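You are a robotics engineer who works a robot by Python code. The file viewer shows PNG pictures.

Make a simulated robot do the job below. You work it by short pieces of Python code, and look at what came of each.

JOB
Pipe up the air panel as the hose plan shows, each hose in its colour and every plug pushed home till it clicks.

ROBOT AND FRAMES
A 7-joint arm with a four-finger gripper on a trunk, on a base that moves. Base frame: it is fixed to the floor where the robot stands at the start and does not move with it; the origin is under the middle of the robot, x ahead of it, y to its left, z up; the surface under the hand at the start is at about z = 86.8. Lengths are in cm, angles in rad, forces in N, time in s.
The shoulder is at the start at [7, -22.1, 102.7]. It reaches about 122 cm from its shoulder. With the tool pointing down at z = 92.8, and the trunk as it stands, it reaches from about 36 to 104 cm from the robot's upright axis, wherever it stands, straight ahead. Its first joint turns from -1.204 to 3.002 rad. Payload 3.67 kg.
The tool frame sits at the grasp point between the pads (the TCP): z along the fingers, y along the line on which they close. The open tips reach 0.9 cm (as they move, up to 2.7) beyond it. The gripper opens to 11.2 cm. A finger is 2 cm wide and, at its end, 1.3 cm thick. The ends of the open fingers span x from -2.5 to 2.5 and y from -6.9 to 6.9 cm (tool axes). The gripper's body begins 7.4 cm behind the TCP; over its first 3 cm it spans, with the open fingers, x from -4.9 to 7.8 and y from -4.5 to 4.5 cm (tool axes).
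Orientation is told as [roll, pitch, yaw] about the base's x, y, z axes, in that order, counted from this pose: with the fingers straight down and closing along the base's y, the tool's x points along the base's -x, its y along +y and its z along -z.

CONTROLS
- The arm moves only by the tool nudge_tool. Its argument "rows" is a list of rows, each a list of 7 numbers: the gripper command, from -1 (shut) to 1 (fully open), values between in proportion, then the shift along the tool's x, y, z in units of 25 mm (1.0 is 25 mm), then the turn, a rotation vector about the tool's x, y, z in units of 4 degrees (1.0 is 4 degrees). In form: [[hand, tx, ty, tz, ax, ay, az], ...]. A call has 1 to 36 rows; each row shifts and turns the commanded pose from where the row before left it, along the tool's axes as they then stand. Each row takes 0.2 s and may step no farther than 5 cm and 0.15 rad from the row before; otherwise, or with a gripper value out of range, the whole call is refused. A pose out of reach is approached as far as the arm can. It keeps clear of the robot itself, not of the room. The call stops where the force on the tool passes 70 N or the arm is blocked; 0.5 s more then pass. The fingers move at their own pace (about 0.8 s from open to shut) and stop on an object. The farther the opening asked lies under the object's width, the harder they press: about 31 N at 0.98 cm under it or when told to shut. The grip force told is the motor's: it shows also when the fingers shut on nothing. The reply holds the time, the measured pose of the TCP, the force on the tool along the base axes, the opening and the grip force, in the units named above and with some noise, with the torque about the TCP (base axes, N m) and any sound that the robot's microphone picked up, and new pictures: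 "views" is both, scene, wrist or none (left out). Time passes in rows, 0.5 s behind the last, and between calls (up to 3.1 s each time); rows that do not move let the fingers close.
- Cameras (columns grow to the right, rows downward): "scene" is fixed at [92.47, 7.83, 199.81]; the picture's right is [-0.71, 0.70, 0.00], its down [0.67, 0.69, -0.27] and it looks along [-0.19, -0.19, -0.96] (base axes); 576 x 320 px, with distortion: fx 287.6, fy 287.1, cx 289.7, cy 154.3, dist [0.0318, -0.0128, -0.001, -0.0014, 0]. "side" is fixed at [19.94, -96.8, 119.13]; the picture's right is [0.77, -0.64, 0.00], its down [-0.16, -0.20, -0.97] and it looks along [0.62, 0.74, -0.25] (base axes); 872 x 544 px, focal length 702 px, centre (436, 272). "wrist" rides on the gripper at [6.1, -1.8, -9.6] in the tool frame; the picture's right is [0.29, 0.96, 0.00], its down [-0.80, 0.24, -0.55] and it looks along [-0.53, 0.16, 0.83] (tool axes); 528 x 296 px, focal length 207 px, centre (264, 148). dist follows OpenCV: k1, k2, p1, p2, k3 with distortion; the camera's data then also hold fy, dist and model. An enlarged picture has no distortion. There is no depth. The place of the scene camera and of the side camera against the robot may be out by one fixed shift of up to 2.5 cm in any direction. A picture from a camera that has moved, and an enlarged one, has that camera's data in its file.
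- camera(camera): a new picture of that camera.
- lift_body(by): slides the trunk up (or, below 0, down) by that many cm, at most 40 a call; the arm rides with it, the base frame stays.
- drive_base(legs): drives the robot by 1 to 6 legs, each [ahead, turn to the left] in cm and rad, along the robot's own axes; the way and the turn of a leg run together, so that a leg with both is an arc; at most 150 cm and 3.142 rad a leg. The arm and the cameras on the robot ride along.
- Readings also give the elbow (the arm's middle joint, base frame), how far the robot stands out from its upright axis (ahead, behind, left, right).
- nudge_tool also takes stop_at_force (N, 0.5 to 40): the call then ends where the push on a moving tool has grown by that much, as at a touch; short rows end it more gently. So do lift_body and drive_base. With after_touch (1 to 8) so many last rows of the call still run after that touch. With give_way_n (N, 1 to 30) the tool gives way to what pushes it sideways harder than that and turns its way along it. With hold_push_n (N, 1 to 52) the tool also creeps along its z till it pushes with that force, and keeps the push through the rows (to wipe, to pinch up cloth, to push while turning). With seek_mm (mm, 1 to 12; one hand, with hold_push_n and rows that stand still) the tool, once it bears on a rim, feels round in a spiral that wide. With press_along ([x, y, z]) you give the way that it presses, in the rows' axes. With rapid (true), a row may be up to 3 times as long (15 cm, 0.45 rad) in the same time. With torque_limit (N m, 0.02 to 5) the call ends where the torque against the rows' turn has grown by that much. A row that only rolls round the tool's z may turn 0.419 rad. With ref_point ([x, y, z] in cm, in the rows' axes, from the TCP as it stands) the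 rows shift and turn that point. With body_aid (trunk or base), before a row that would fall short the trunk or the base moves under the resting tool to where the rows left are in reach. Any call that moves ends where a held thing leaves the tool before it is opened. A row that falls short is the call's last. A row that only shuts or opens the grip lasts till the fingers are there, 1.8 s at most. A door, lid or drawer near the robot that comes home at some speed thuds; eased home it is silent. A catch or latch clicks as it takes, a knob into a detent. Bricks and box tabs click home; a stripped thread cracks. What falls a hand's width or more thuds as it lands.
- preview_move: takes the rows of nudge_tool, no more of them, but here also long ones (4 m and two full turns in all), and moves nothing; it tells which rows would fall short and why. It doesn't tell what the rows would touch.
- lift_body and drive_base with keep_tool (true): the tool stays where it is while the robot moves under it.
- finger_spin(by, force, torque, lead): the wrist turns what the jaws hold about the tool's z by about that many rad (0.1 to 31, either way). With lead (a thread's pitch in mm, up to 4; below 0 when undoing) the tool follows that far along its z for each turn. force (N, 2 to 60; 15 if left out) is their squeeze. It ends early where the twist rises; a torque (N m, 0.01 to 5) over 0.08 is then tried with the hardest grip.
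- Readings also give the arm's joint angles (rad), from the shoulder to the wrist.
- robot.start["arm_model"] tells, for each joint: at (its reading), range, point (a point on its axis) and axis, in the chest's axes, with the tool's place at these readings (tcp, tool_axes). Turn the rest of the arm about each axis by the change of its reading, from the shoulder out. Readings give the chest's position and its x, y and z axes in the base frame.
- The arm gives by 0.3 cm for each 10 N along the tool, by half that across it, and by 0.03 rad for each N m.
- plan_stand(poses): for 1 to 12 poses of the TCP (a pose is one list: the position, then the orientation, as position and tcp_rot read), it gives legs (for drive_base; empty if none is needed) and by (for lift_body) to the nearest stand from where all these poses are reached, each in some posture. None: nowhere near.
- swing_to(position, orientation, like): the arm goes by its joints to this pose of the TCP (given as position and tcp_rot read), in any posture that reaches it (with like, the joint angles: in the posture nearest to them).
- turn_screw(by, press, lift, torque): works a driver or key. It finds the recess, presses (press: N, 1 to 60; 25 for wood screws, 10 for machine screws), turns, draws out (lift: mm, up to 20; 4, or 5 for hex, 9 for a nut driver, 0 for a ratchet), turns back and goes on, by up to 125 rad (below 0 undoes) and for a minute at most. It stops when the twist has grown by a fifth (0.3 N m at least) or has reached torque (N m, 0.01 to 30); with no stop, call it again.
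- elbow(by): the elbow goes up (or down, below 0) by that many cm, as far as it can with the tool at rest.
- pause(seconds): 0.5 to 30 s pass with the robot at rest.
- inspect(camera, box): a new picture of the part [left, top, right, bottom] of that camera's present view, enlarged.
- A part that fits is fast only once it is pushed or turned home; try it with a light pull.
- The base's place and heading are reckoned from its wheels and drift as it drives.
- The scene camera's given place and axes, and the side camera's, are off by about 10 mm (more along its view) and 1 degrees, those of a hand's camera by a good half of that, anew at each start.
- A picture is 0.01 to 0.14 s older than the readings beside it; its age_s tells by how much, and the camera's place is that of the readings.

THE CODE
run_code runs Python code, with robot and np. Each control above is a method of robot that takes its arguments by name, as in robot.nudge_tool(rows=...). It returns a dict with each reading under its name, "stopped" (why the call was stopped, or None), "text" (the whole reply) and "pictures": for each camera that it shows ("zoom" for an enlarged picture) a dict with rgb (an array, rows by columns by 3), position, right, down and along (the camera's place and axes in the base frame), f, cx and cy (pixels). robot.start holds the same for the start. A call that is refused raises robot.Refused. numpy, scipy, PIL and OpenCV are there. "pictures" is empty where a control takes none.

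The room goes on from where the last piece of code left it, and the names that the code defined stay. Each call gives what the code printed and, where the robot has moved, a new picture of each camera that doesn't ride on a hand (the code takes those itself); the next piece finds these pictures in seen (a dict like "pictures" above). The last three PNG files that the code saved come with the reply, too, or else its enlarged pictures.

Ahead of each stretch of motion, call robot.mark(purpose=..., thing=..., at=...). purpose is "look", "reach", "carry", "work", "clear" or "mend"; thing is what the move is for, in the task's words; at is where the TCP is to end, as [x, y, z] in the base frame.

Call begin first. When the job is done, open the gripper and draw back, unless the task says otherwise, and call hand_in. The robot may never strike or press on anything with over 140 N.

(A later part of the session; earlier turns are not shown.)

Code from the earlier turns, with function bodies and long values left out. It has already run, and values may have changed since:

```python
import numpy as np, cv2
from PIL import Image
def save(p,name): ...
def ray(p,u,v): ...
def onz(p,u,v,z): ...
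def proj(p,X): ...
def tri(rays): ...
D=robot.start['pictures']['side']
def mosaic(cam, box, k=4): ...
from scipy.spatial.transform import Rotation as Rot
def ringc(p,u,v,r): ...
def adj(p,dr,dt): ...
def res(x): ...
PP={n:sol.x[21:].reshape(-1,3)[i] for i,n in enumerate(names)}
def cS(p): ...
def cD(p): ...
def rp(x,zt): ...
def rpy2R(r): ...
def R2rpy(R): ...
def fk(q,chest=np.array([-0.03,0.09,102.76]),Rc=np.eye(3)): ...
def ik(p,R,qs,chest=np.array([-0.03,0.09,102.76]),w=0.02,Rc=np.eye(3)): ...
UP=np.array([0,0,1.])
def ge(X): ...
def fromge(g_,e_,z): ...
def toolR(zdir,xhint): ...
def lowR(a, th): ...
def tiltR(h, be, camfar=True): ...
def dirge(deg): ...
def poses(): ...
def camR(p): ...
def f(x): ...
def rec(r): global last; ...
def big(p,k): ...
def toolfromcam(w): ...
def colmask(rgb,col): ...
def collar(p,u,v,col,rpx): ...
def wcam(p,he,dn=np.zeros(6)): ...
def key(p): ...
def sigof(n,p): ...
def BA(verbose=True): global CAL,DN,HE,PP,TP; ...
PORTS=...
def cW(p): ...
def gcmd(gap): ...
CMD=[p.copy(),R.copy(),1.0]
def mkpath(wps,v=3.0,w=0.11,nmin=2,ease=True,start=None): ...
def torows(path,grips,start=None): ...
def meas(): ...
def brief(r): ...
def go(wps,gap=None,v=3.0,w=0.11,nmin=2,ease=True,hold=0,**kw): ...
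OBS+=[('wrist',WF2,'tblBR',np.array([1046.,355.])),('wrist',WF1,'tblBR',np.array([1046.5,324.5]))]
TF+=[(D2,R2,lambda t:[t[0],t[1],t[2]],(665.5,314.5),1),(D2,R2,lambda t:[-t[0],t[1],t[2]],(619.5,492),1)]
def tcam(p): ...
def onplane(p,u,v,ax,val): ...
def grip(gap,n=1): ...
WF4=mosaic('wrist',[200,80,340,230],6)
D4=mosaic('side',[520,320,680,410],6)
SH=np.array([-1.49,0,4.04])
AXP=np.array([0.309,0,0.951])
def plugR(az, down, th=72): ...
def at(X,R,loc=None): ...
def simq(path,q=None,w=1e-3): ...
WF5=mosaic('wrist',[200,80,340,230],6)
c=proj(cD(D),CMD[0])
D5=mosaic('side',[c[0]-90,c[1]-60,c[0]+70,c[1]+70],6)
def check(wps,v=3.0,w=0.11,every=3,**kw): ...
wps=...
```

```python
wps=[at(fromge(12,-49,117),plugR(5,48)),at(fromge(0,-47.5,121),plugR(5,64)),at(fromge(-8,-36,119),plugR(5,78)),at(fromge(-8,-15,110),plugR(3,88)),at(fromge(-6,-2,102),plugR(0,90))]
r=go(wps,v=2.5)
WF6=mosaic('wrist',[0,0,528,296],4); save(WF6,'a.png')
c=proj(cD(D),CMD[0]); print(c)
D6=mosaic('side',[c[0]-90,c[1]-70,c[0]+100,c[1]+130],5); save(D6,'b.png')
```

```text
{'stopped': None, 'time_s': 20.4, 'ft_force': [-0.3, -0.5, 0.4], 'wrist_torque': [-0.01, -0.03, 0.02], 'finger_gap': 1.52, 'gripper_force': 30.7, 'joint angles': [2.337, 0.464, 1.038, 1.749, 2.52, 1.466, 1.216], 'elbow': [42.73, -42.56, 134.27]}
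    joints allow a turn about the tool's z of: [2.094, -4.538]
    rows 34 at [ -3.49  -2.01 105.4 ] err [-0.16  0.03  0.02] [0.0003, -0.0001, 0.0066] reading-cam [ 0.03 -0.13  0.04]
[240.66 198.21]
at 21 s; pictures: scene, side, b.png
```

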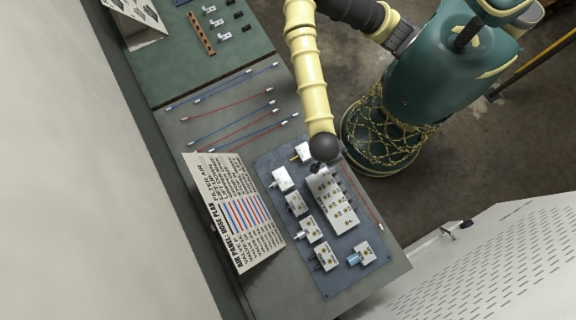

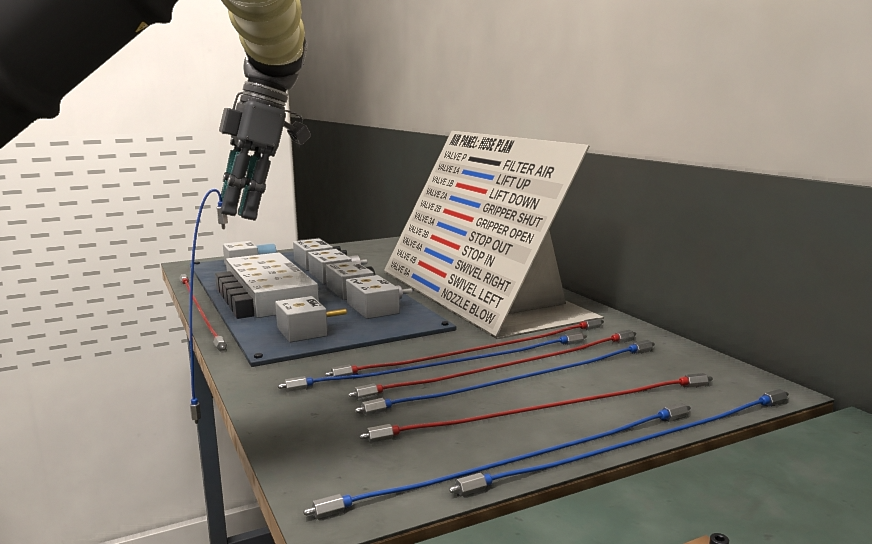

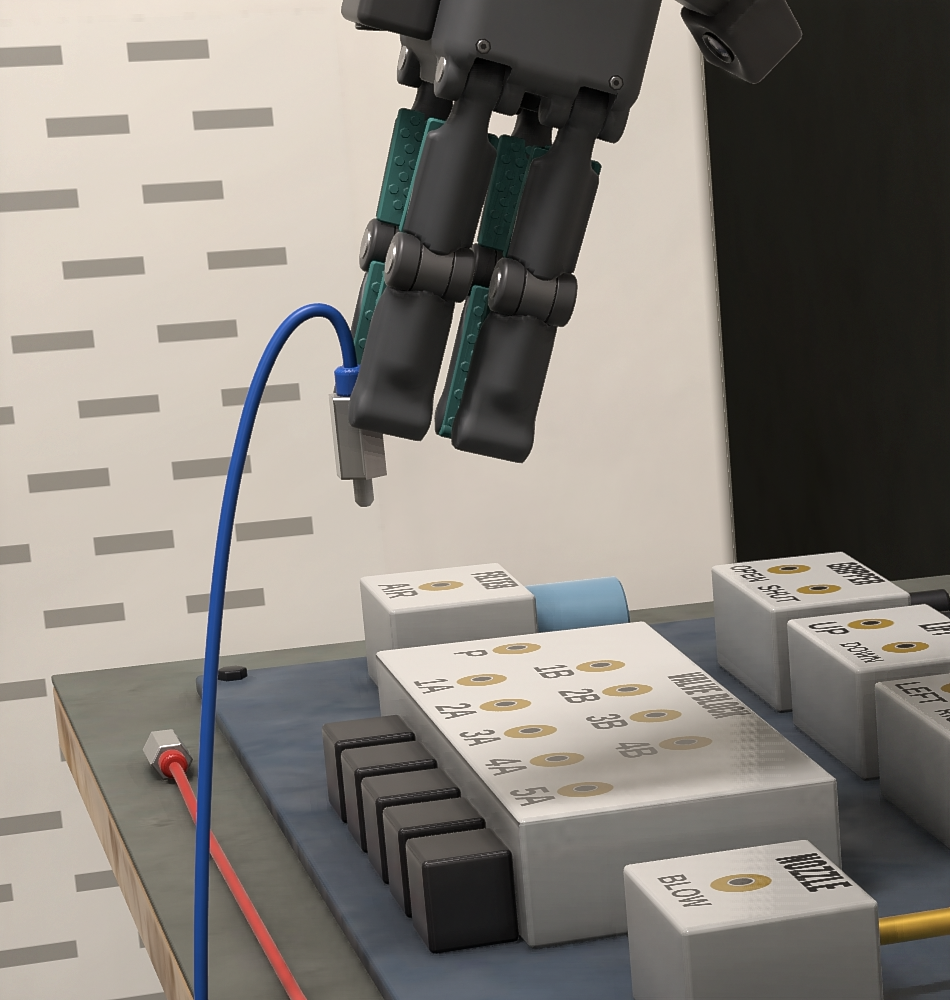

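```python
def show(p,name,k=1.0,marks=None,crop=None):
    im=p['rgb'].copy()
    if k!=1: im=cv2.resize(im,None,fx=k,fy=k,interpolation=cv2.INTER_AREA if k<1 else cv2.INTER_CUBIC)
    for mk in (marks or []):
        u=np.array(mk[0])*k-0.5
        if np.all(np.abs(u)<1e4): cv2.drawMarker(im,(int(round(u[0])),int(round(u[1]))),mk[1] if len(mk)>1 else (255,0,255),cv2.MARKER_CROSS,9,1)
    if crop: im=im[crop[1]:crop[3],crop[0]:crop[2]]
    Image.fromarray(im).save(name)
def findports(p,q,names=PORTS,tol=0.35,verbose=True):
    """gold rings near where they are expected; ellipse fit on the outer edge"""
    out={}
    for n in names:
        X=PP[n]; d=(X-q['position'])@q['along']
        if d<3: continue
        ang=np.linspace(0,2*np.pi,48,endpoint=False)
        ring=np.array([proj(q,X+0.87*np.array([np.cos(t),np.sin(t),0])) for t in ang]); c=proj(q,X); s=q['f']/d
        x0,y0=(ring.min(0)-0.45*s).astype(int); x1,y1=(ring.max(0)+0.45*s).astype(int)
        if x0<0 or y0<0 or x1>=p['rgb'].shape[1] or y1>=p['rgb'].shape[0]: continue
        cc=p['rgb'][y0:y1,x0:x1].astype(np.float32); y=((cc[...,0]+cc[...,1])/2-cc[...,2])/(cc.sum(2)/3+20)
        y[cc[...,0]<cc[...,1]]=0; y[cc[...,0]>1.6*cc[...,1]]=0
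        pk=np.percentile(y,93); bg=np.percentile(y,30)
        if pk-bg<0.12: continue
        m=(y>(pk+bg)/2).astype(np.uint8); cs,_=cv2.findContours(m,cv2.RETR_EXTERNAL,cv2.CHAIN_APPROX_NONE)
        if not cs: continue
        k=max(cs,key=cv2.contourArea); ar=cv2.contourArea(k); ex=cv2.contourArea(ring.astype(np.float32))
        h=cv2.convexHull(k)
        if not(0.75<ar/ex<1.15) or ar/cv2.contourArea(h)<0.96: continue
        mm=cv2.moments(h); cen=np.array([mm['m10']/mm['m00']+x0+.5,mm['m01']/mm['m00']+y0+.5])
        m2=cv2.moments(ring.astype(np.float32)); cen-=np.array([m2['m10']/m2['m00'],m2['m01']/m2['m00']])-c
        out[n]=cen
        if verbose: print(n,round(ar/ex,2),cen,(onz(q,*cen,X[2])-X)[:2])
    return out
q=cW(WF6); f6=findports(WF6,q)
show(WF6,'a.png',0.7,[(proj(q,PP[n]),) for n in PORTS])
```

```text
BLOW 0.91 [1605.31   82.16] [-0.03  0.29]
at 21 s; pictures: a.png
```

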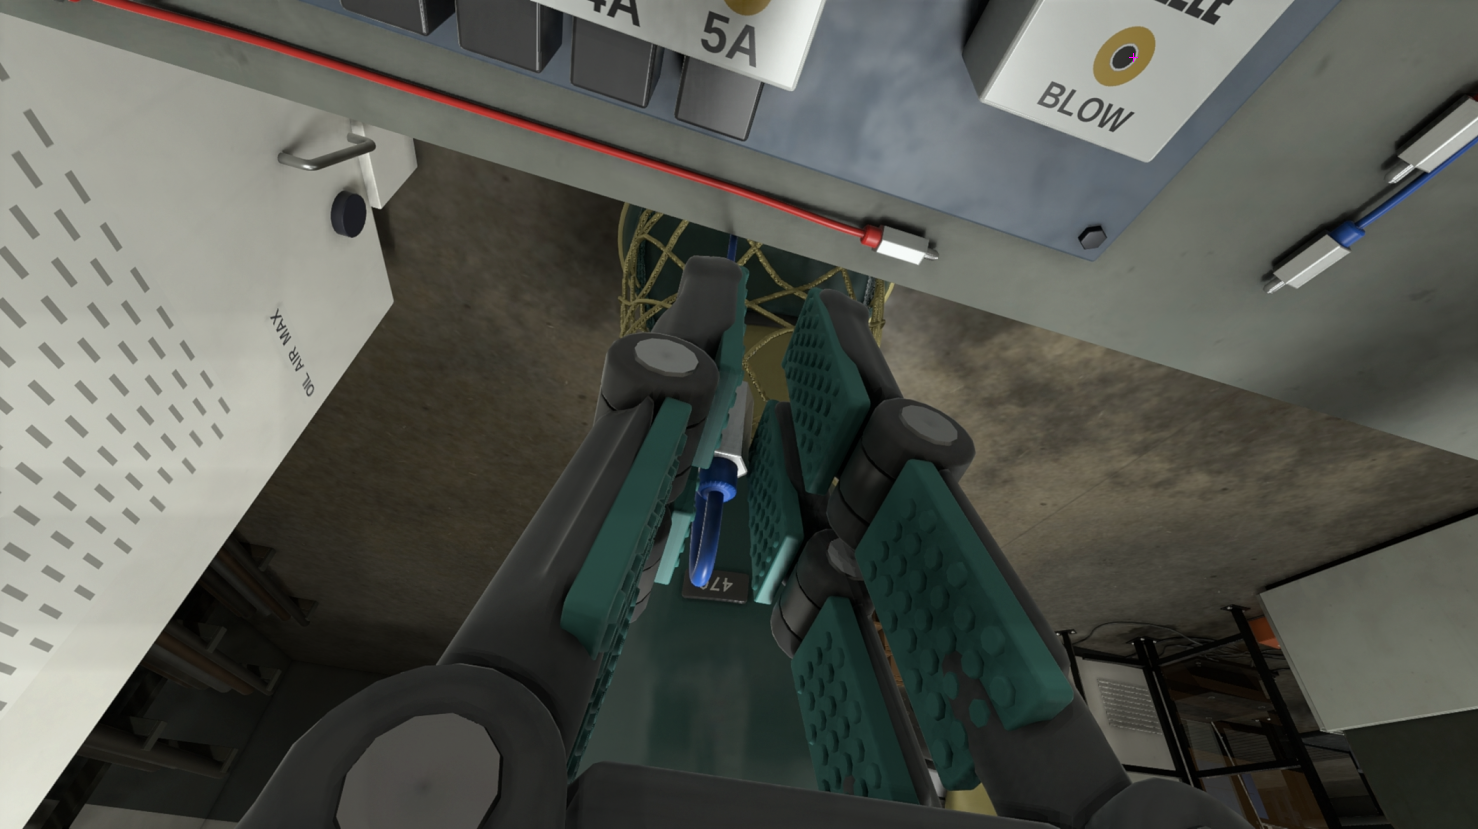

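```python
OBS+=[('wrist',WF6,'BLOW',f6['BLOW']),('wrist',WF6,'boltFR',np.array([1092.5,236])/0.7)]
R6=toolfromcam(WF6)
TF+=[(D6,R6,lambda t:[t[0],t[1],t[2]],(616.5,83),1),(D6,R6,lambda t:[-t[0],t[1],t[2]],(483.5,46),1)]
s=BA()
for n in ('5A','1A','BLOW','col_b3'): print(n,PP[n])
E=PP['1A']-PP['5A']; E[2]=0; E/=np.linalg.norm(E); G=np.array([E[1],-E[0],0])
def plugwire(sh,a,s):
    """segments of a plug: shoulder centre sh, axis a (to the tip), s = direction of a corner"""
    s=s-a*(s@a); s=s/np.linalg.norm(s); t=np.cross(a,s); seg=[]
    def circ(c,r,n): return [c+r*(np.cos(x)*s+np.sin(x)*t) for x in np.linspace(0,2*np.pi,n+1)]
    f_=circ(sh,.75,6); b_=circ(sh-2.36*a,.75,6)
    seg+=[f_,b_]+[[x,y] for x,y in zip(f_,b_)]+[circ(sh+.8*a,.275,16),circ(sh+1.0*a,.13,12),circ(sh-3.1*a,.48,16)]
    return seg
def overlay(p,q,segs,name,k=2,box=None,col=(255,0,255)):
    pts=np.array([proj(q,X) for sg in segs for X in sg])
    if box is None:
        c=pts.mean(0); h=max(np.ptp(pts[:,0]),np.ptp(pts[:,1]))*0.9; box=[c[0]-h,c[1]-h,c[0]+h,c[1]+h]
    x0,y0=max(int(box[0]),0),max(int(box[1]),0); im=p['rgb'][y0:int(box[3]),x0:int(box[2])]
    im=cv2.resize(im,None,fx=k,fy=k,interpolation=cv2.INTER_CUBIC); im=(255*(im/255.)**0.75).astype(np.uint8)
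    for sg in segs:
        u=(np.array([proj(q,X) for X in sg])-[x0,y0])*k-.5
        cv2.polylines(im,[np.round(u*16).astype(np.int32)],False,col,1,cv2.LINE_AA,4)
    if name: Image.fromarray(im).save(name)
    return im
t,Rm=R6; t=t+DN[-1,3:]
overlay(D6,cD(D6),plugwire(t+Rm@SH,Rm@AXP,Rm[:,1]),'a.png',3)
overlay(WF5,tcam(WF5),plugwire(SH,AXP,np.array([0,1.,0])),'b.png',2)
```

```text
cost 34.23535588680423 315 max 3.6343417919393914
HE [-0.0007, -0.0044, 0.0061, 0.4714, -0.2384, 0.2152]
side [[0.009, 0.012, -0.002], [-0.06, -1.938, 1.626]] scene [[0.0, -0.003, 0.023], [-0.179, -0.952, 2.482]]
TP [ 1.9   4.1  -8.76  0.99  0.88]
DN [[-0.0007, -0.0002, 0.0004, -0.0355, 0.055, -0.067], [-0.0004, 0.0001, -0.0004, -0.0442, -0.0305, 0.0249], [0.0001, -0.0002, -0.0003, 0.0668, 0.0303, -0.0179], [-0.0005, -0.0001, -0.0, 0.0231, -0.0526, 0.0486]]
5A [67.07 -0.72 91.05]
1A [70.94 14.79 91.05]
BLOW [ 65.8  -12.77  91.05]
col_b3 [ 85.27 -53.55  86.74]
at 21 s; pictures: a.png, b.png
```

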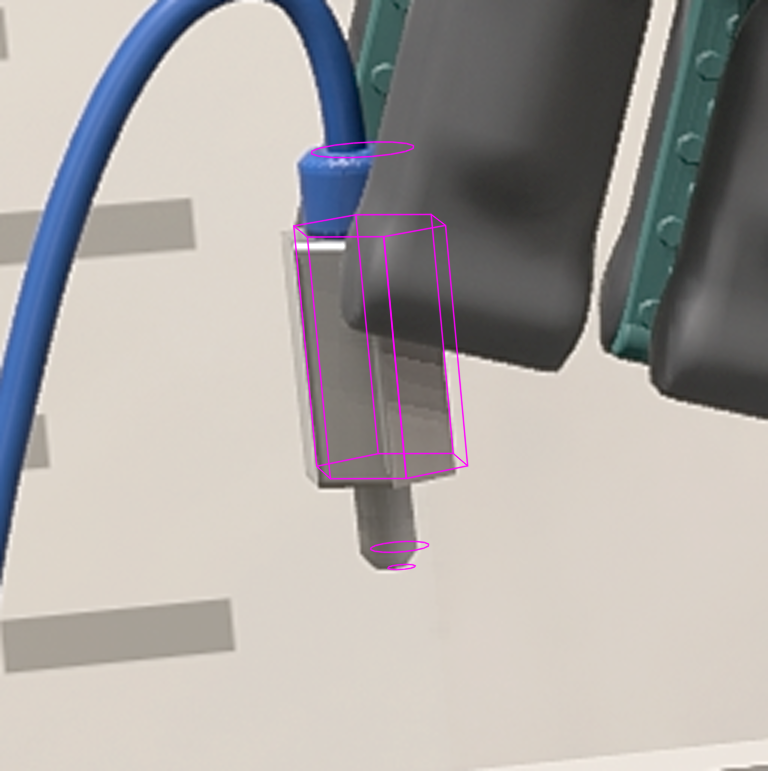

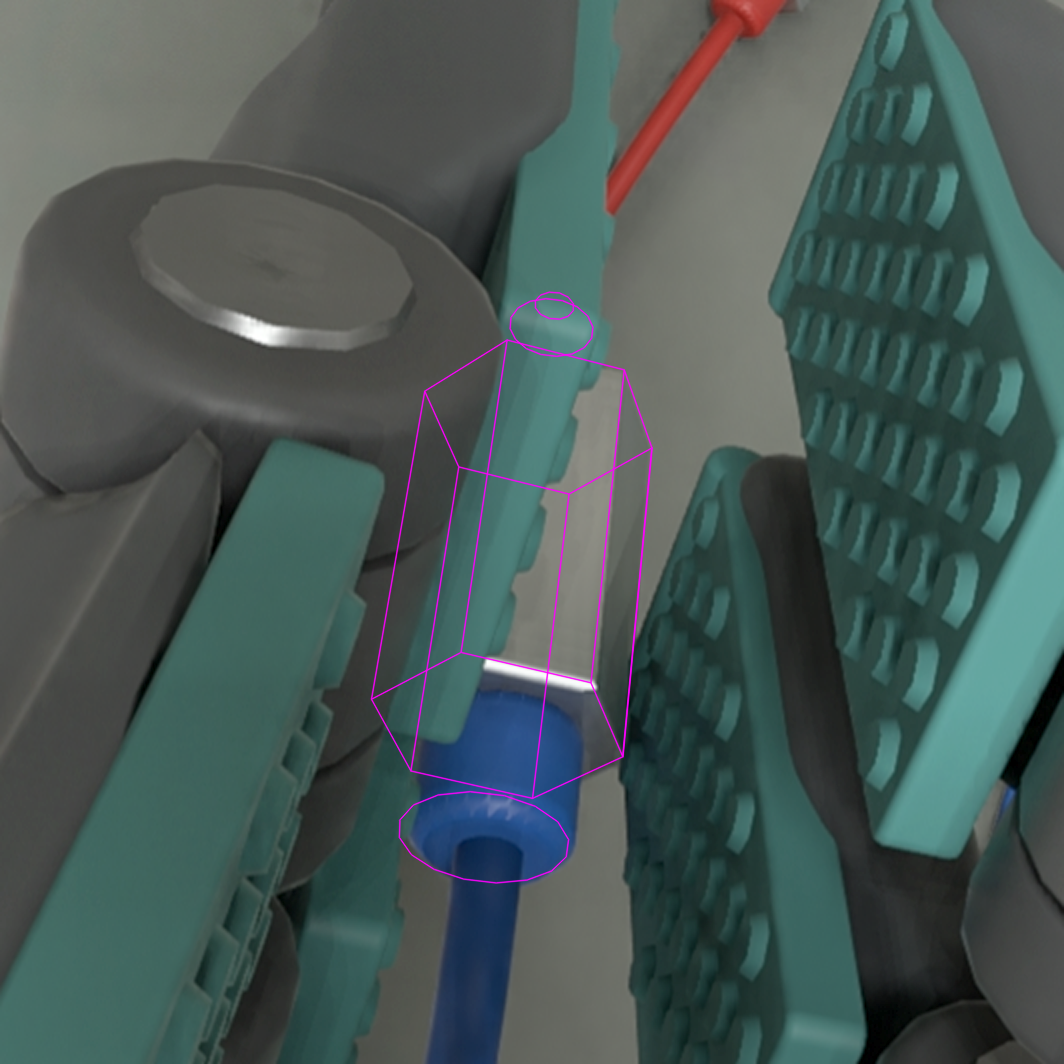

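```python
SH=np.array([-1.58,0,4.13])
R=plugR(0,90)
r=go([at(PP['5A']+[0,0,4.5]-0.8*G,R),at(PP['5A']+[0,0,2.0],R)],v=2.0)
def wristshot(box=[100,0,440,220],k=4): return mosaic('wrist',box,k)
WF7=wristshot(); q=cW(WF7); f7=findports(WF7,q)
show(WF7,'a.png',0.9,[(proj(q,PP[n]),) for n in PORTS])
def sideshot(X,hw=60,hh=40):
    c=proj(cD(D),X); return mosaic('side',[max(c[0]-hw,0),max(c[1]-hh,0),min(c[0]+hw,872),min(c[1]+hh,544)],6)
D7=sideshot(PP['5A']+[0,0,2]); t,Rm=toolfromcam(WF7)
overlay(D7,cD(D7),plugwire(t+Rm@SH,Rm@AXP,Rm[:,1])+[[PP['5A'],PP['5A']+[0,0,1]]],'b.png',3)
print(t+Rm@(SH+AXP)-PP['5A'])
```

```text
{'stopped': None, 'time_s': 22.9, 'ft_force': [0.8, -0.5, -0.2], 'wrist_torque': [-0.03, 0.0, 0.0], 'finger_gap': 1.52, 'gripper_force': 31.1, 'joint angles': [2.203, 0.405, 0.986, 1.646, 2.445, 1.396, 1.145], 'elbow': [47.68, -39.89, 129.78]}
    joints allow a turn about the tool's z of: [2.094, -4.538]
    rows 8 at [ 2.69  0.05 96.43] err [-0.08  0.07 -0.06] [-0.0011, 0.0015, 0.0077] reading-cam [-0.03 -0.04  0.  ]
4A 0.92 [452.83 433.44] [0.09 0.06]
3A 0.92 [243.99 376.77] [0.09 0.03]
4B 0.94 [476.39 241.64] [0.07 0.06]
3B 0.93 [215.52 160.61] [0.07 0.03]
BLOW 0.9 [1202.87  577.13] [0.1  0.18]
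[-0.09  0.04  0.94]
at 23 s; pictures: scene, side, a.png, b.png
```

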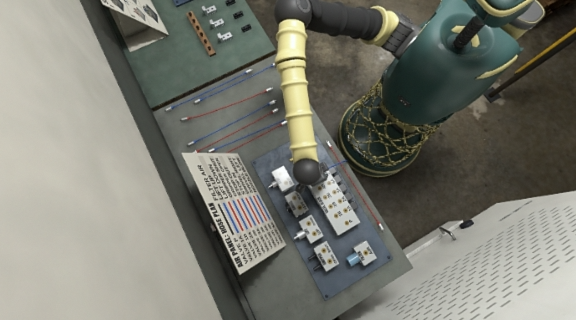

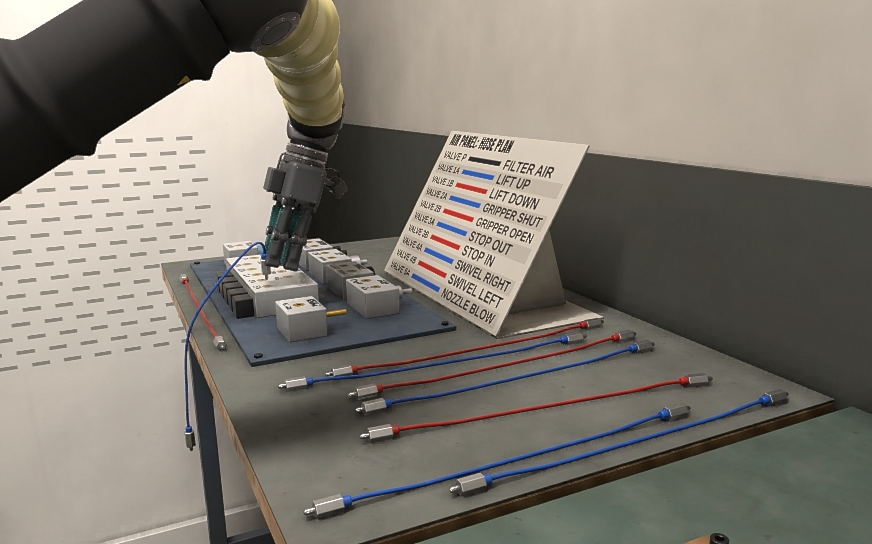

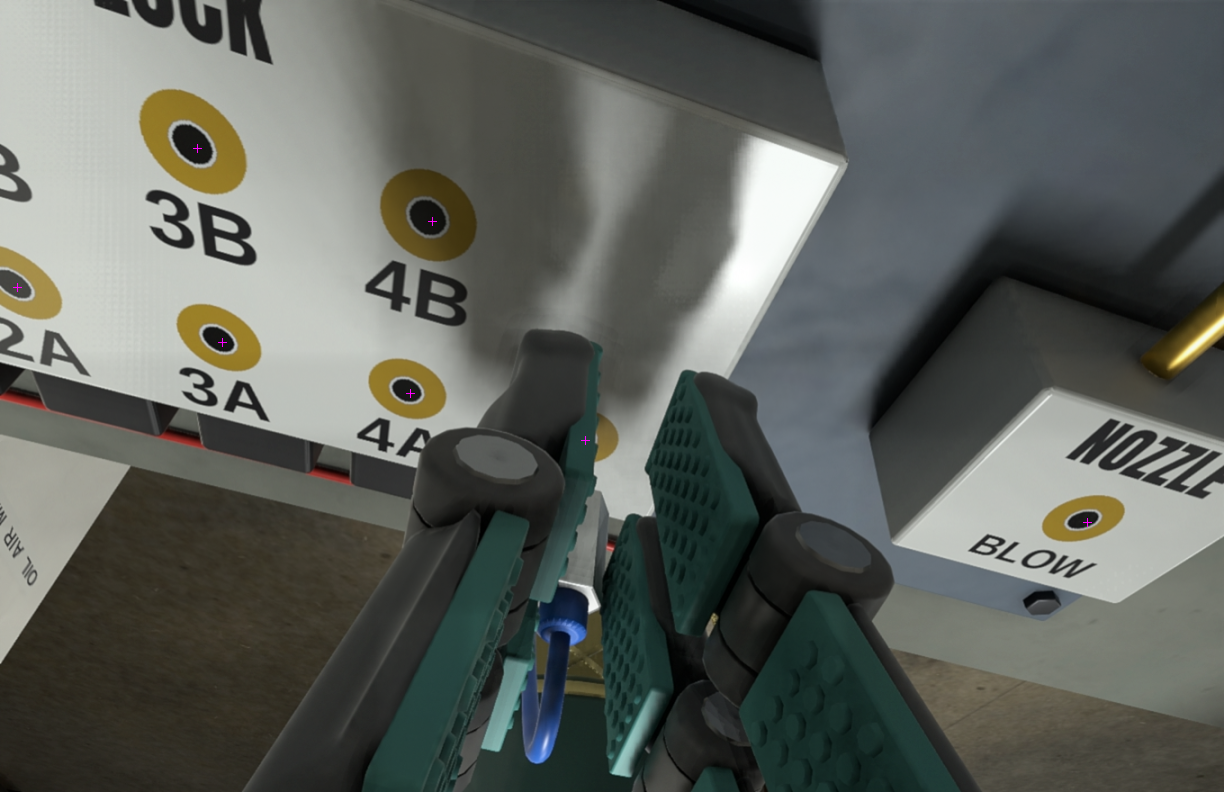

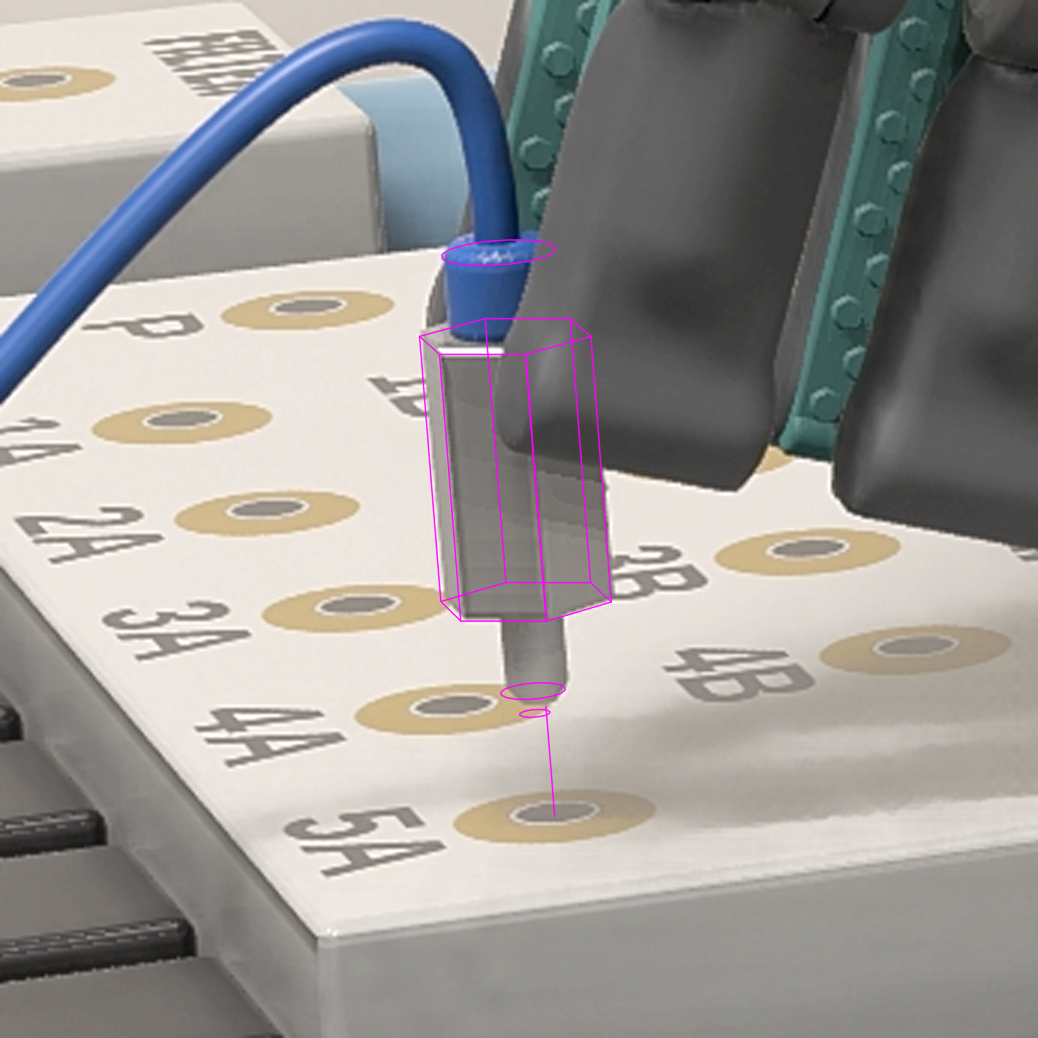

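```python
robot.mark(purpose='work',thing='blue hose, first plug pushed into VALVE 5A',at=(CMD[0]+[0.13,0.02,-2]).tolist())
p0=CMD[0].copy()
r=go([(p0+[0.13,0.02,-0.6],R),(p0+[0.13,0.02,-2.3],R)],v=0.3,ease=False,stop_at_force=12)
D8=sideshot(PP['5A']+[0,0,2]); t,Rm=meas()
overlay(D8,cD(D8),plugwire(t+Rm@SH,Rm@AXP,Rm[:,1])+[[PP['5A'],PP['5A']+[0,0,1]]],'b.png',3)
print(t+Rm@(SH)-PP['5A'])
```

```text
{'stopped': "stopped in row 8: the force on the tool changed by as much as was asked; the commanded pose now lies on the row's line, as far along as the tool got", 'time_s': 25.2, 'ft_force': [-1.1, 0.3, -1.6], 'wrist_torque': [0.01, 0.02, -0.01], 'finger_gap': 1.52, 'gripper_force': 30.9, 'joint angles': [2.185, 0.401, 0.977, 1.653, 2.433, 1.374, 1.145], 'elbow': [47.73, -39.64, 128.9]}
    joints allow a turn about the tool's z of: [2.094, -4.538] | stopped in row 8: the force on the tool changed by as much as was asked; the commanded pose now lies on the row's line, as far along as the tool got
    rows 8 at [ 2.78  0.08 94.74] err [-0.11  0.06  0.55] [-0.0014, -0.0008, 0.007] reading-cam [-0.09  0.01 -0.03]
[0.02 0.06 0.24]
at 25 s; pictures: scene, side, b.png
```

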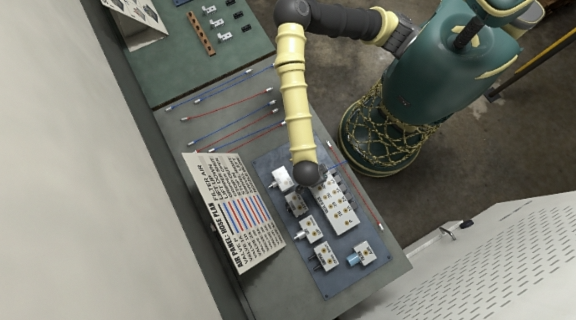

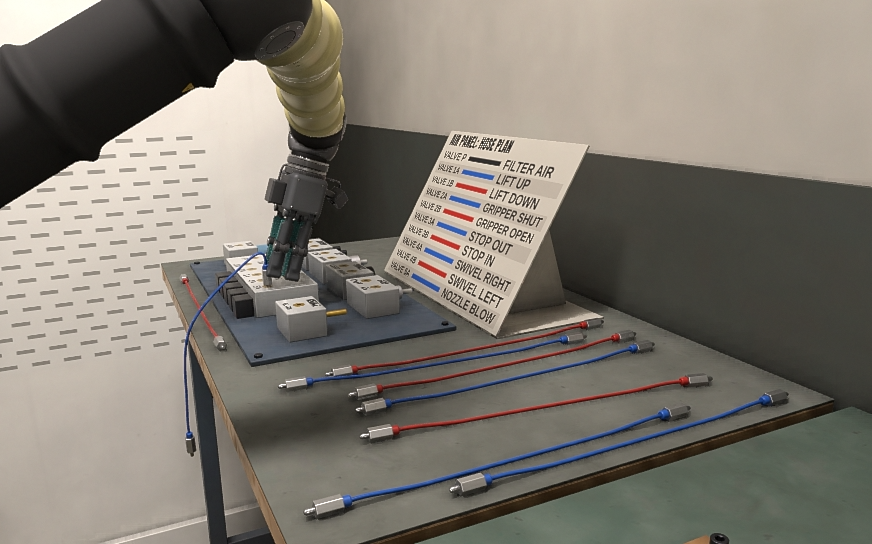

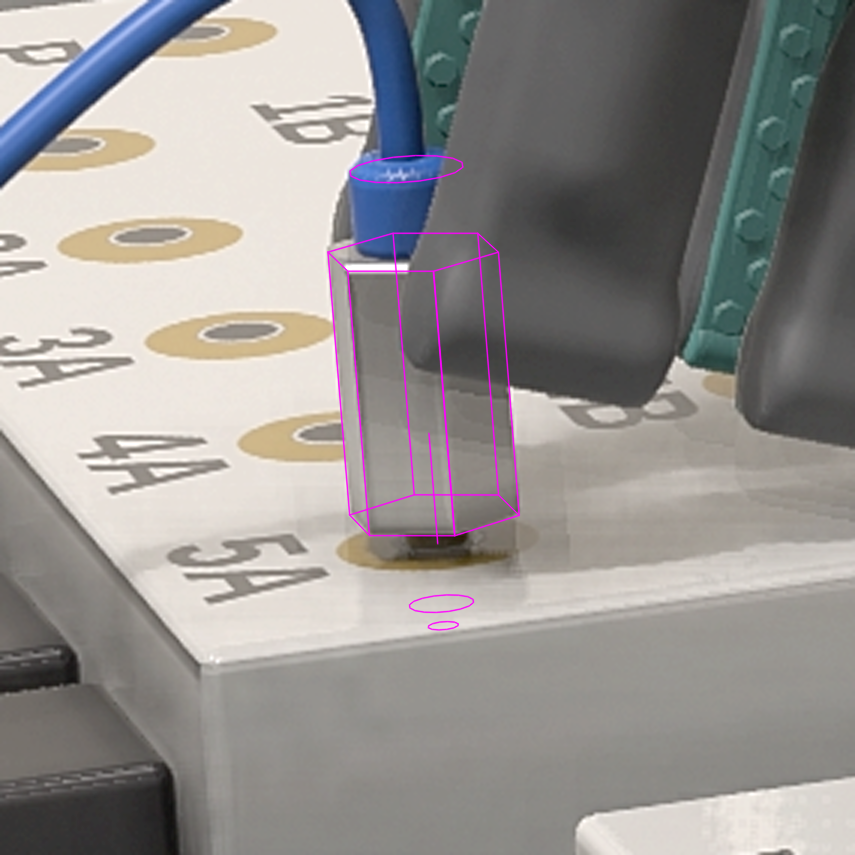

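```python
R=CMD[1]; p0=CMD[0].copy()
r=go([(p0+[0.0,0.0,-0.9],R)],v=0.2,ease=False,stop_at_force=28)
print(r['text'])
D8=sideshot(PP['5A']+[0,0,2]); t,Rm=meas()
overlay(D8,cD(D8),plugwire(t+Rm@SH,Rm@AXP,Rm[:,1])+[[PP['5A'],PP['5A']+[0,0,1]]],'b.png',3)
print(t+Rm@(SH)-PP['5A'])
```

```text
{'stopped': None, 'time_s': 26.6, 'ft_force': [0.8, -1.2, 9.4], 'wrist_torque': [0.02, 0.26, 0.02], 'finger_gap': 1.52, 'gripper_force': 31.1, 'joint angles': [2.178, 0.401, 0.976, 1.648, 2.435, 1.374, 1.143], 'elbow': [48.2, -39.77, 128.75]}
    joints allow a turn about the tool's z of: [2.094, -4.538] | heard: snap
    rows 5 at [ 2.71 -0.05 94.52] err [-0.1  -0.11  0.68] [0.0019, 0.0082, 0.002] reading-cam [ 0.1   0.13 -0.02]
time_s: 26.6
position: [69.78, -1.3, 94.5]
tcp_rot: [0.003, -0.32, 2.906]
ft_force: [0.8, -1.2, 9.4]
wrist_torque: [0.02, 0.26, 0.02]
finger_gap: 1.52
gripper_force: 31.1
joint angles: [2.178, 0.401, 0.976, 1.648, 2.435, 1.374, 1.143]
elbow: [48.2, -39.77, 128.75]
joints allow a turn about the tool's z of: [2.094, -4.538]
trunk travel left (down, up): [-47.2, 36.8]
robot x, y, heading: [0.17, 0.31, -0.003]
stands out: [83.4, 28.0, 30.0, 49.1]
chest position: [-0.09, -0.03, 102.43]
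chest axes: [[1.0, -0.0001, 0.0003], [0.0001, 1.0, 0.0003], [-0.0003, -0.0003, 1.0]]
heard: snap
[-0.11 -0.06  0.05]
at 27 s; pictures: scene, side, b.png
```

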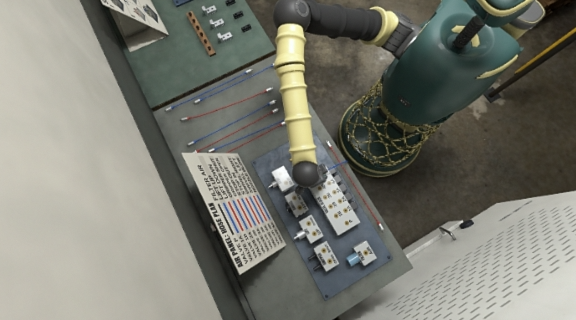

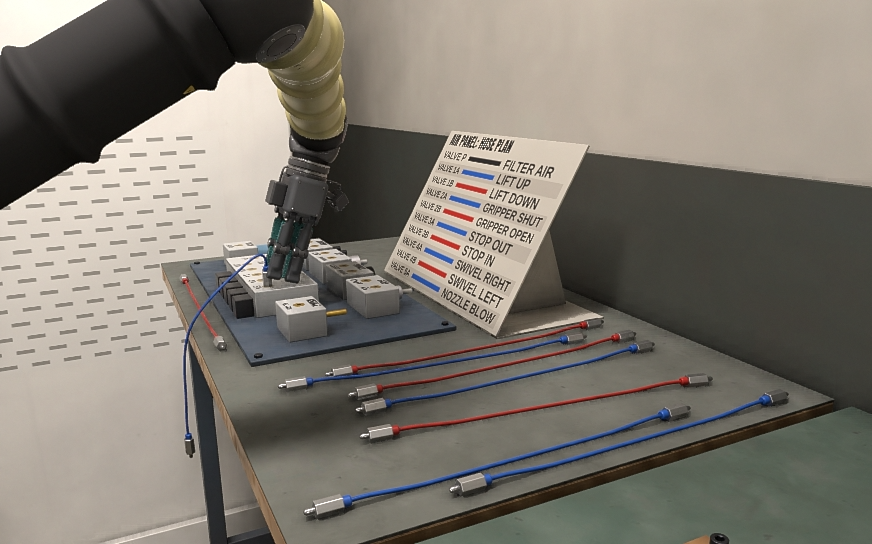

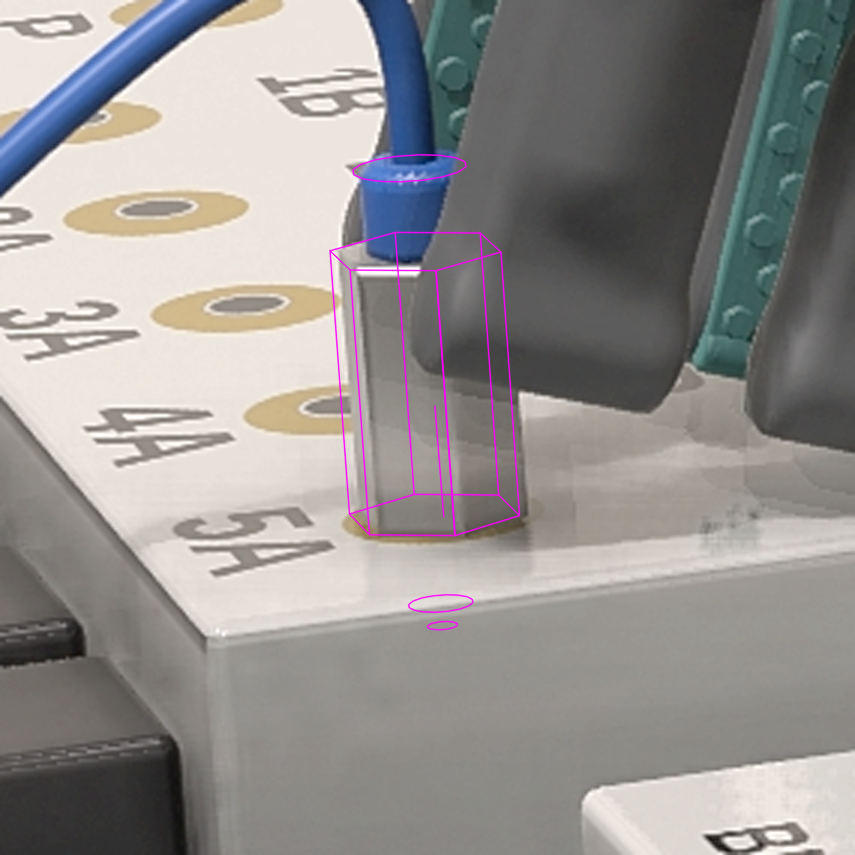

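```python
r=go([(CMD[0]+[0,0,0.55],R)],v=0.3,ease=False,hold=2)
t,Rm=meas(); print(t+Rm@(SH)-PP['5A'])
# hanging plug, from the side and scene cameras
HD1=mosaic('side',[150,380,240,470],6); save(HD1,'a.png')
HS1=mosaic('scene',[300,135,396,190],6); save(big(HS1,2),'b.png')
```

```text
{'stopped': None, 'time_s': 27.5, 'ft_force': [-1.4, 0.9, 1.0], 'wrist_torque': [0.04, 0.07, 0.0], 'finger_gap': 1.52, 'gripper_force': 30.3, 'joint angles': [2.182, 0.401, 0.976, 1.651, 2.433, 1.372, 1.145], 'elbow': [48.49, -39.67, 128.73]}
    mean force: [-0.77, 0.58, 0.68] | joints allow a turn about the tool's z of: [2.094, -4.538]
    rows 4 at [ 2.71  0.06 94.48] err [-0.07 -0.01  0.09] [0.0007, 0.0039, 0.0006] reading-cam [0.06 0.03 0.03]
[-0.06  0.05  0.  ]
at 28 s; pictures: scene, side, a.png, b.png
```

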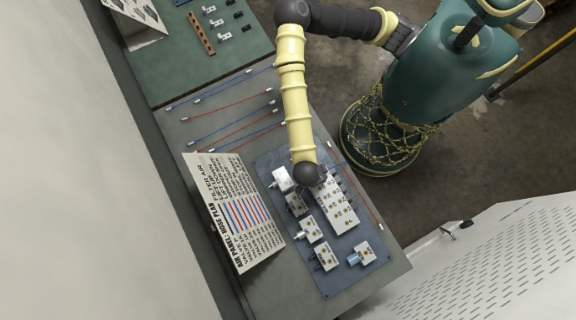

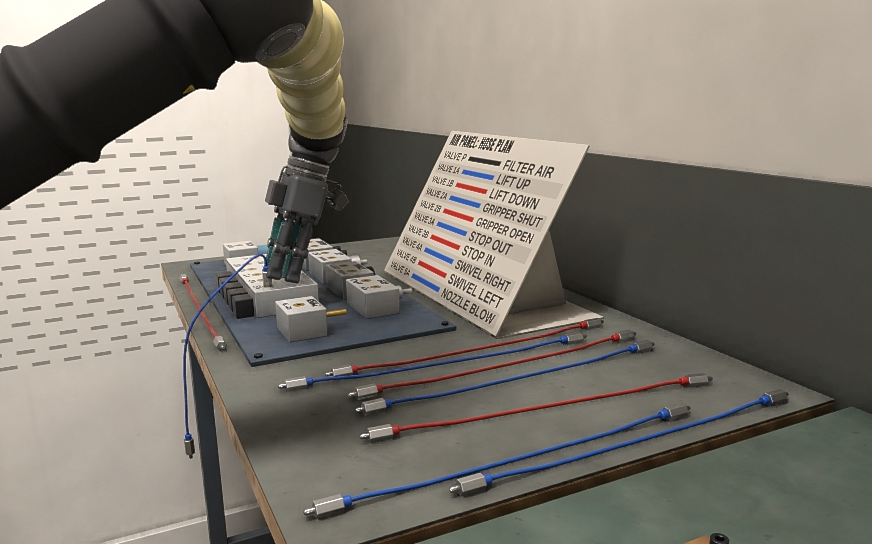

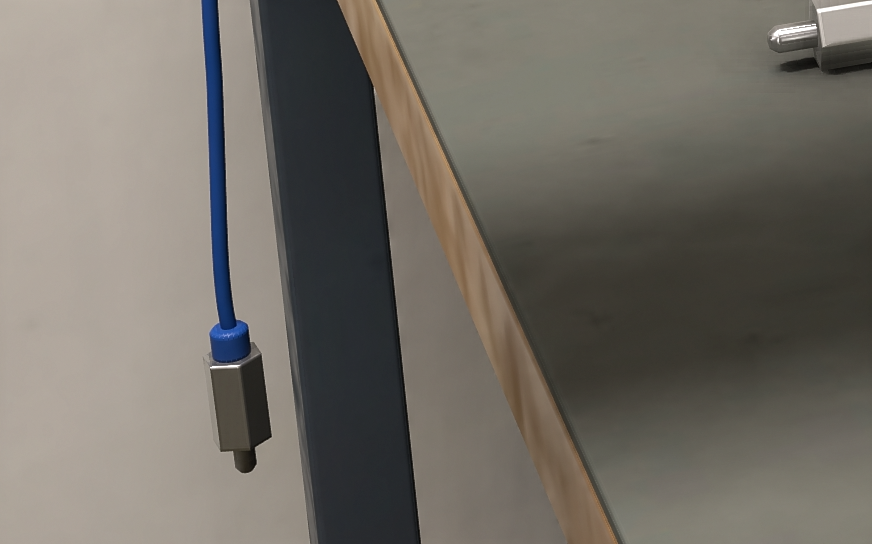

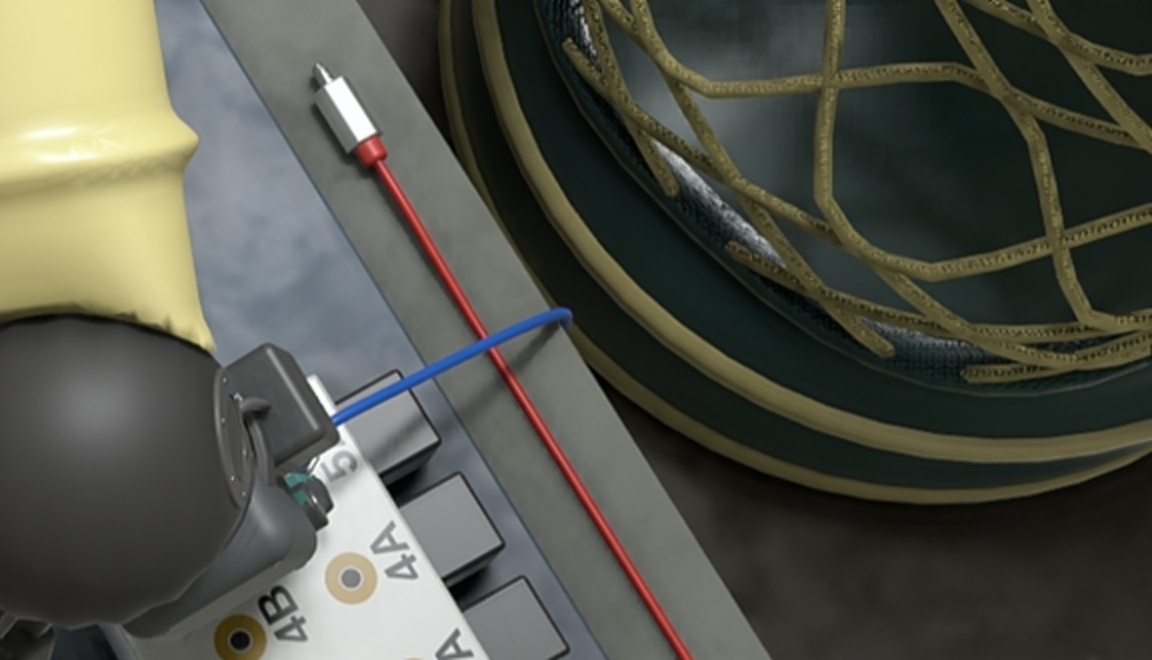

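```python
r=go([(CMD[0]+[0,0,0.35],R)],v=0.3,ease=False,hold=2)
t,Rm=meas(); print(t+Rm@(SH)-PP['5A'])
X=onz(cS(HS1),568/2,318/2,86.0); print('hose at edge',ge(X))
def one(p,u,v,e_):
    o,d=ray(p,u,v); return o+d*((PP['5A']+e_*E-o)@E)/(d@E)
for c in ((230,341),(245,472),(210,0)): print(ge(one(cD(HD1),*c,ge(X)[1])))
hs=cS(HS1)
print('edge',ge(onz(hs,360/2,0,86.05)),ge(onz(hs,772/2,660/2,86.05)))
q=cD(HD1); o,d=ray(q,600,490); X1=o+d*((PP['5A']-12*G-o)@G)/(d@G); o,d=ray(q,540,490); X2=o+d*((PP['5A']-12*G-o)@G)/(d@G); print(ge(X1),ge(X2))
```

```text
{'stopped': None, 'time_s': 28.4, 'ft_force': [-2.2, 1.1, -9.9], 'wrist_torque': [-0.02, -0.2, -0.01], 'finger_gap': 1.52, 'gripper_force': 31.2, 'joint angles': [2.187, 0.401, 0.974, 1.656, 2.428, 1.365, 1.148], 'elbow': [48.23, -39.61, 128.99]}
    mean force: [-1.57, 2.12, -9.39] | joints allow a turn about the tool's z of: [2.094, -4.538]
    rows 4 at [ 2.75  0.01 94.47] err [-0.04 -0.06 -0.26] [-0.0004, -0.0038, 0.0012] reading-cam [0.   0.09 0.07]
[-0.01 -0.01 -0.03]
hose at edge [-12.33  -0.6   86.  ]
[-14.15  -0.6   68.83]
[-14.16  -0.6   65.06]
[-13.69  -0.6   78.25]
edge [-12.06 -14.1   86.05] [-11.99  12.86  86.05]
[-12.   -43.36  85.82] [-12.   -36.85  82.5 ]
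at 28 s; pictures: scene, side
```

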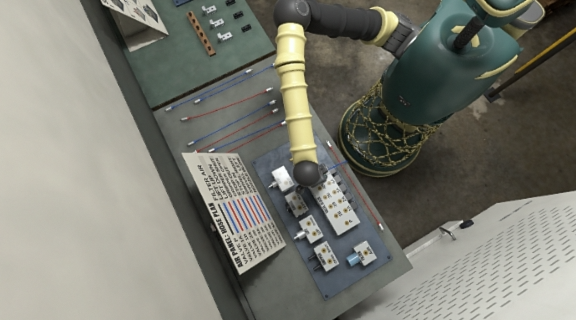

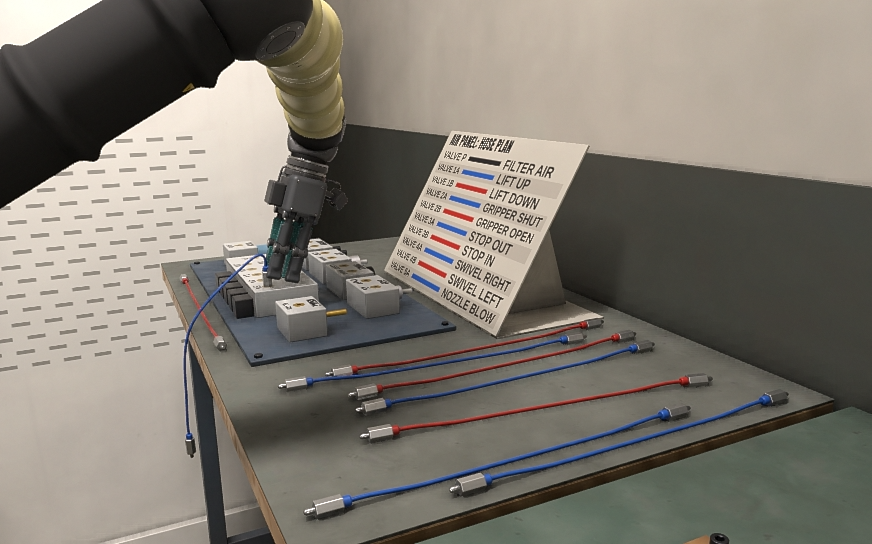

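```python
BE=45
def hangR(az,be=BE): return tiltR(dirge(az),be)
def hangloc(be=BE,clear=0.6):
    b=np.radians(be); ax=np.array([-np.sin(b),0,np.cos(b)]); lat=np.array([np.cos(b),0,np.sin(b)])
    return np.array([-2.5,0,2.6])+clear*ax+0.15*lat, ax
SH2,AX2=hangloc()
Hs=fromge(-14.15,-0.6,66.05); az=20; Rh=hangR(az); h=dirge(az)
def pre_hang(Hs,az,back=5.2,up=1.5): 
    return at(Hs-back*dirge(az)+up*UP,hangR(az),SH2)
p0=CMD[0].copy()
wps=[(p0+[0,0,4]+0.5*G,CMD[1]),(fromge(-4,-2,105),tiltR(dirge(5),2)),(fromge(-17,-3,100),hangR(15,28)),(fromge(-21,-3,85),hangR(az,42)),pre_hang(Hs,az)]
check(wps,v=3.2)
print(robot.preview_move(rows=torows(wps+[at(Hs,Rh,SH2)],[0]*6))['text'])
```

```text
20 would fall short: row 12, 13, 14, 15, 16, 17, 18, 19 (row 12: joint 4 at its end (1 is at the shoulder); short by 0.6 cm and 0.017 rad; the last pose is in reach with the trunk moved by 5.0 cm; with body_aid the robot looks for a place from which the rows are in reach)
0 [ 3.08  0.12 95.95] [2.19 0.4  0.98 1.64 2.44 1.39 1.14] 0.0 elb [ 48.14 -39.65 129.43] wr [  9.89   0.19 117.03]
3 [  0.26  -0.85 103.19] [2.35 0.43 1.   1.76 2.36 1.36 1.2 ] 0.0 elb [ 43.11 -41.05 135.06] wr [  2.99  -0.79 125.17]
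6 [ -8.66  -2.66 104.22] [2.54 0.47 1.   2.09 2.13 1.16 1.4 ] 0.0 elb [ 35.69 -43.08 140.68] wr [-12.74  -3.47 125.98]
9 [-17.07  -3.    99.91] [2.67 0.4  1.   2.41 1.76 0.96 1.77] 0.0 elb [ 31.33 -39.58 145.18] wr [-27.17  -5.73 119.43]
12 [-20.28  -3.04  91.28] [ 2.97 -0.12  0.71  2.51  1.56  0.4   2.16] 0.121 elb [ 18.76 -13.69 152.5 ] wr [-31.51  -4.89 110.17]
15 [-20.91  -2.93  81.37] [ 2.83 -0.4   0.7   2.51  1.08  0.49  2.79] 0.239 elb [ 24.34   0.32 146.16] wr [-33.38  -2.89  99.18]
18 [-19.57  -2.54  72.87] [ 2.41 -0.35  0.63  2.51  0.76  0.98  3.  ] 0.116 elb [ 41.45  -2.15 136.13] wr [-33.87  -5.31  88.97]
19 [-19.24  -2.45  71.76] [ 2.34 -0.32  0.61  2.51  0.7   1.06  3.  ] 0.082 elb [ 44.06  -3.62 134.16] wr [-33.76  -6.02  87.63]
would fall short: row 4, 5, 6 (row 4: joint 4 at its end (1 is at the shoulder); short by 9.4 cm and 0.157 rad; another posture of the arm reaches the last pose; with body_aid the robot looks for a place from which the rows are in reach)
at 28 s; pictures: scene, side
```

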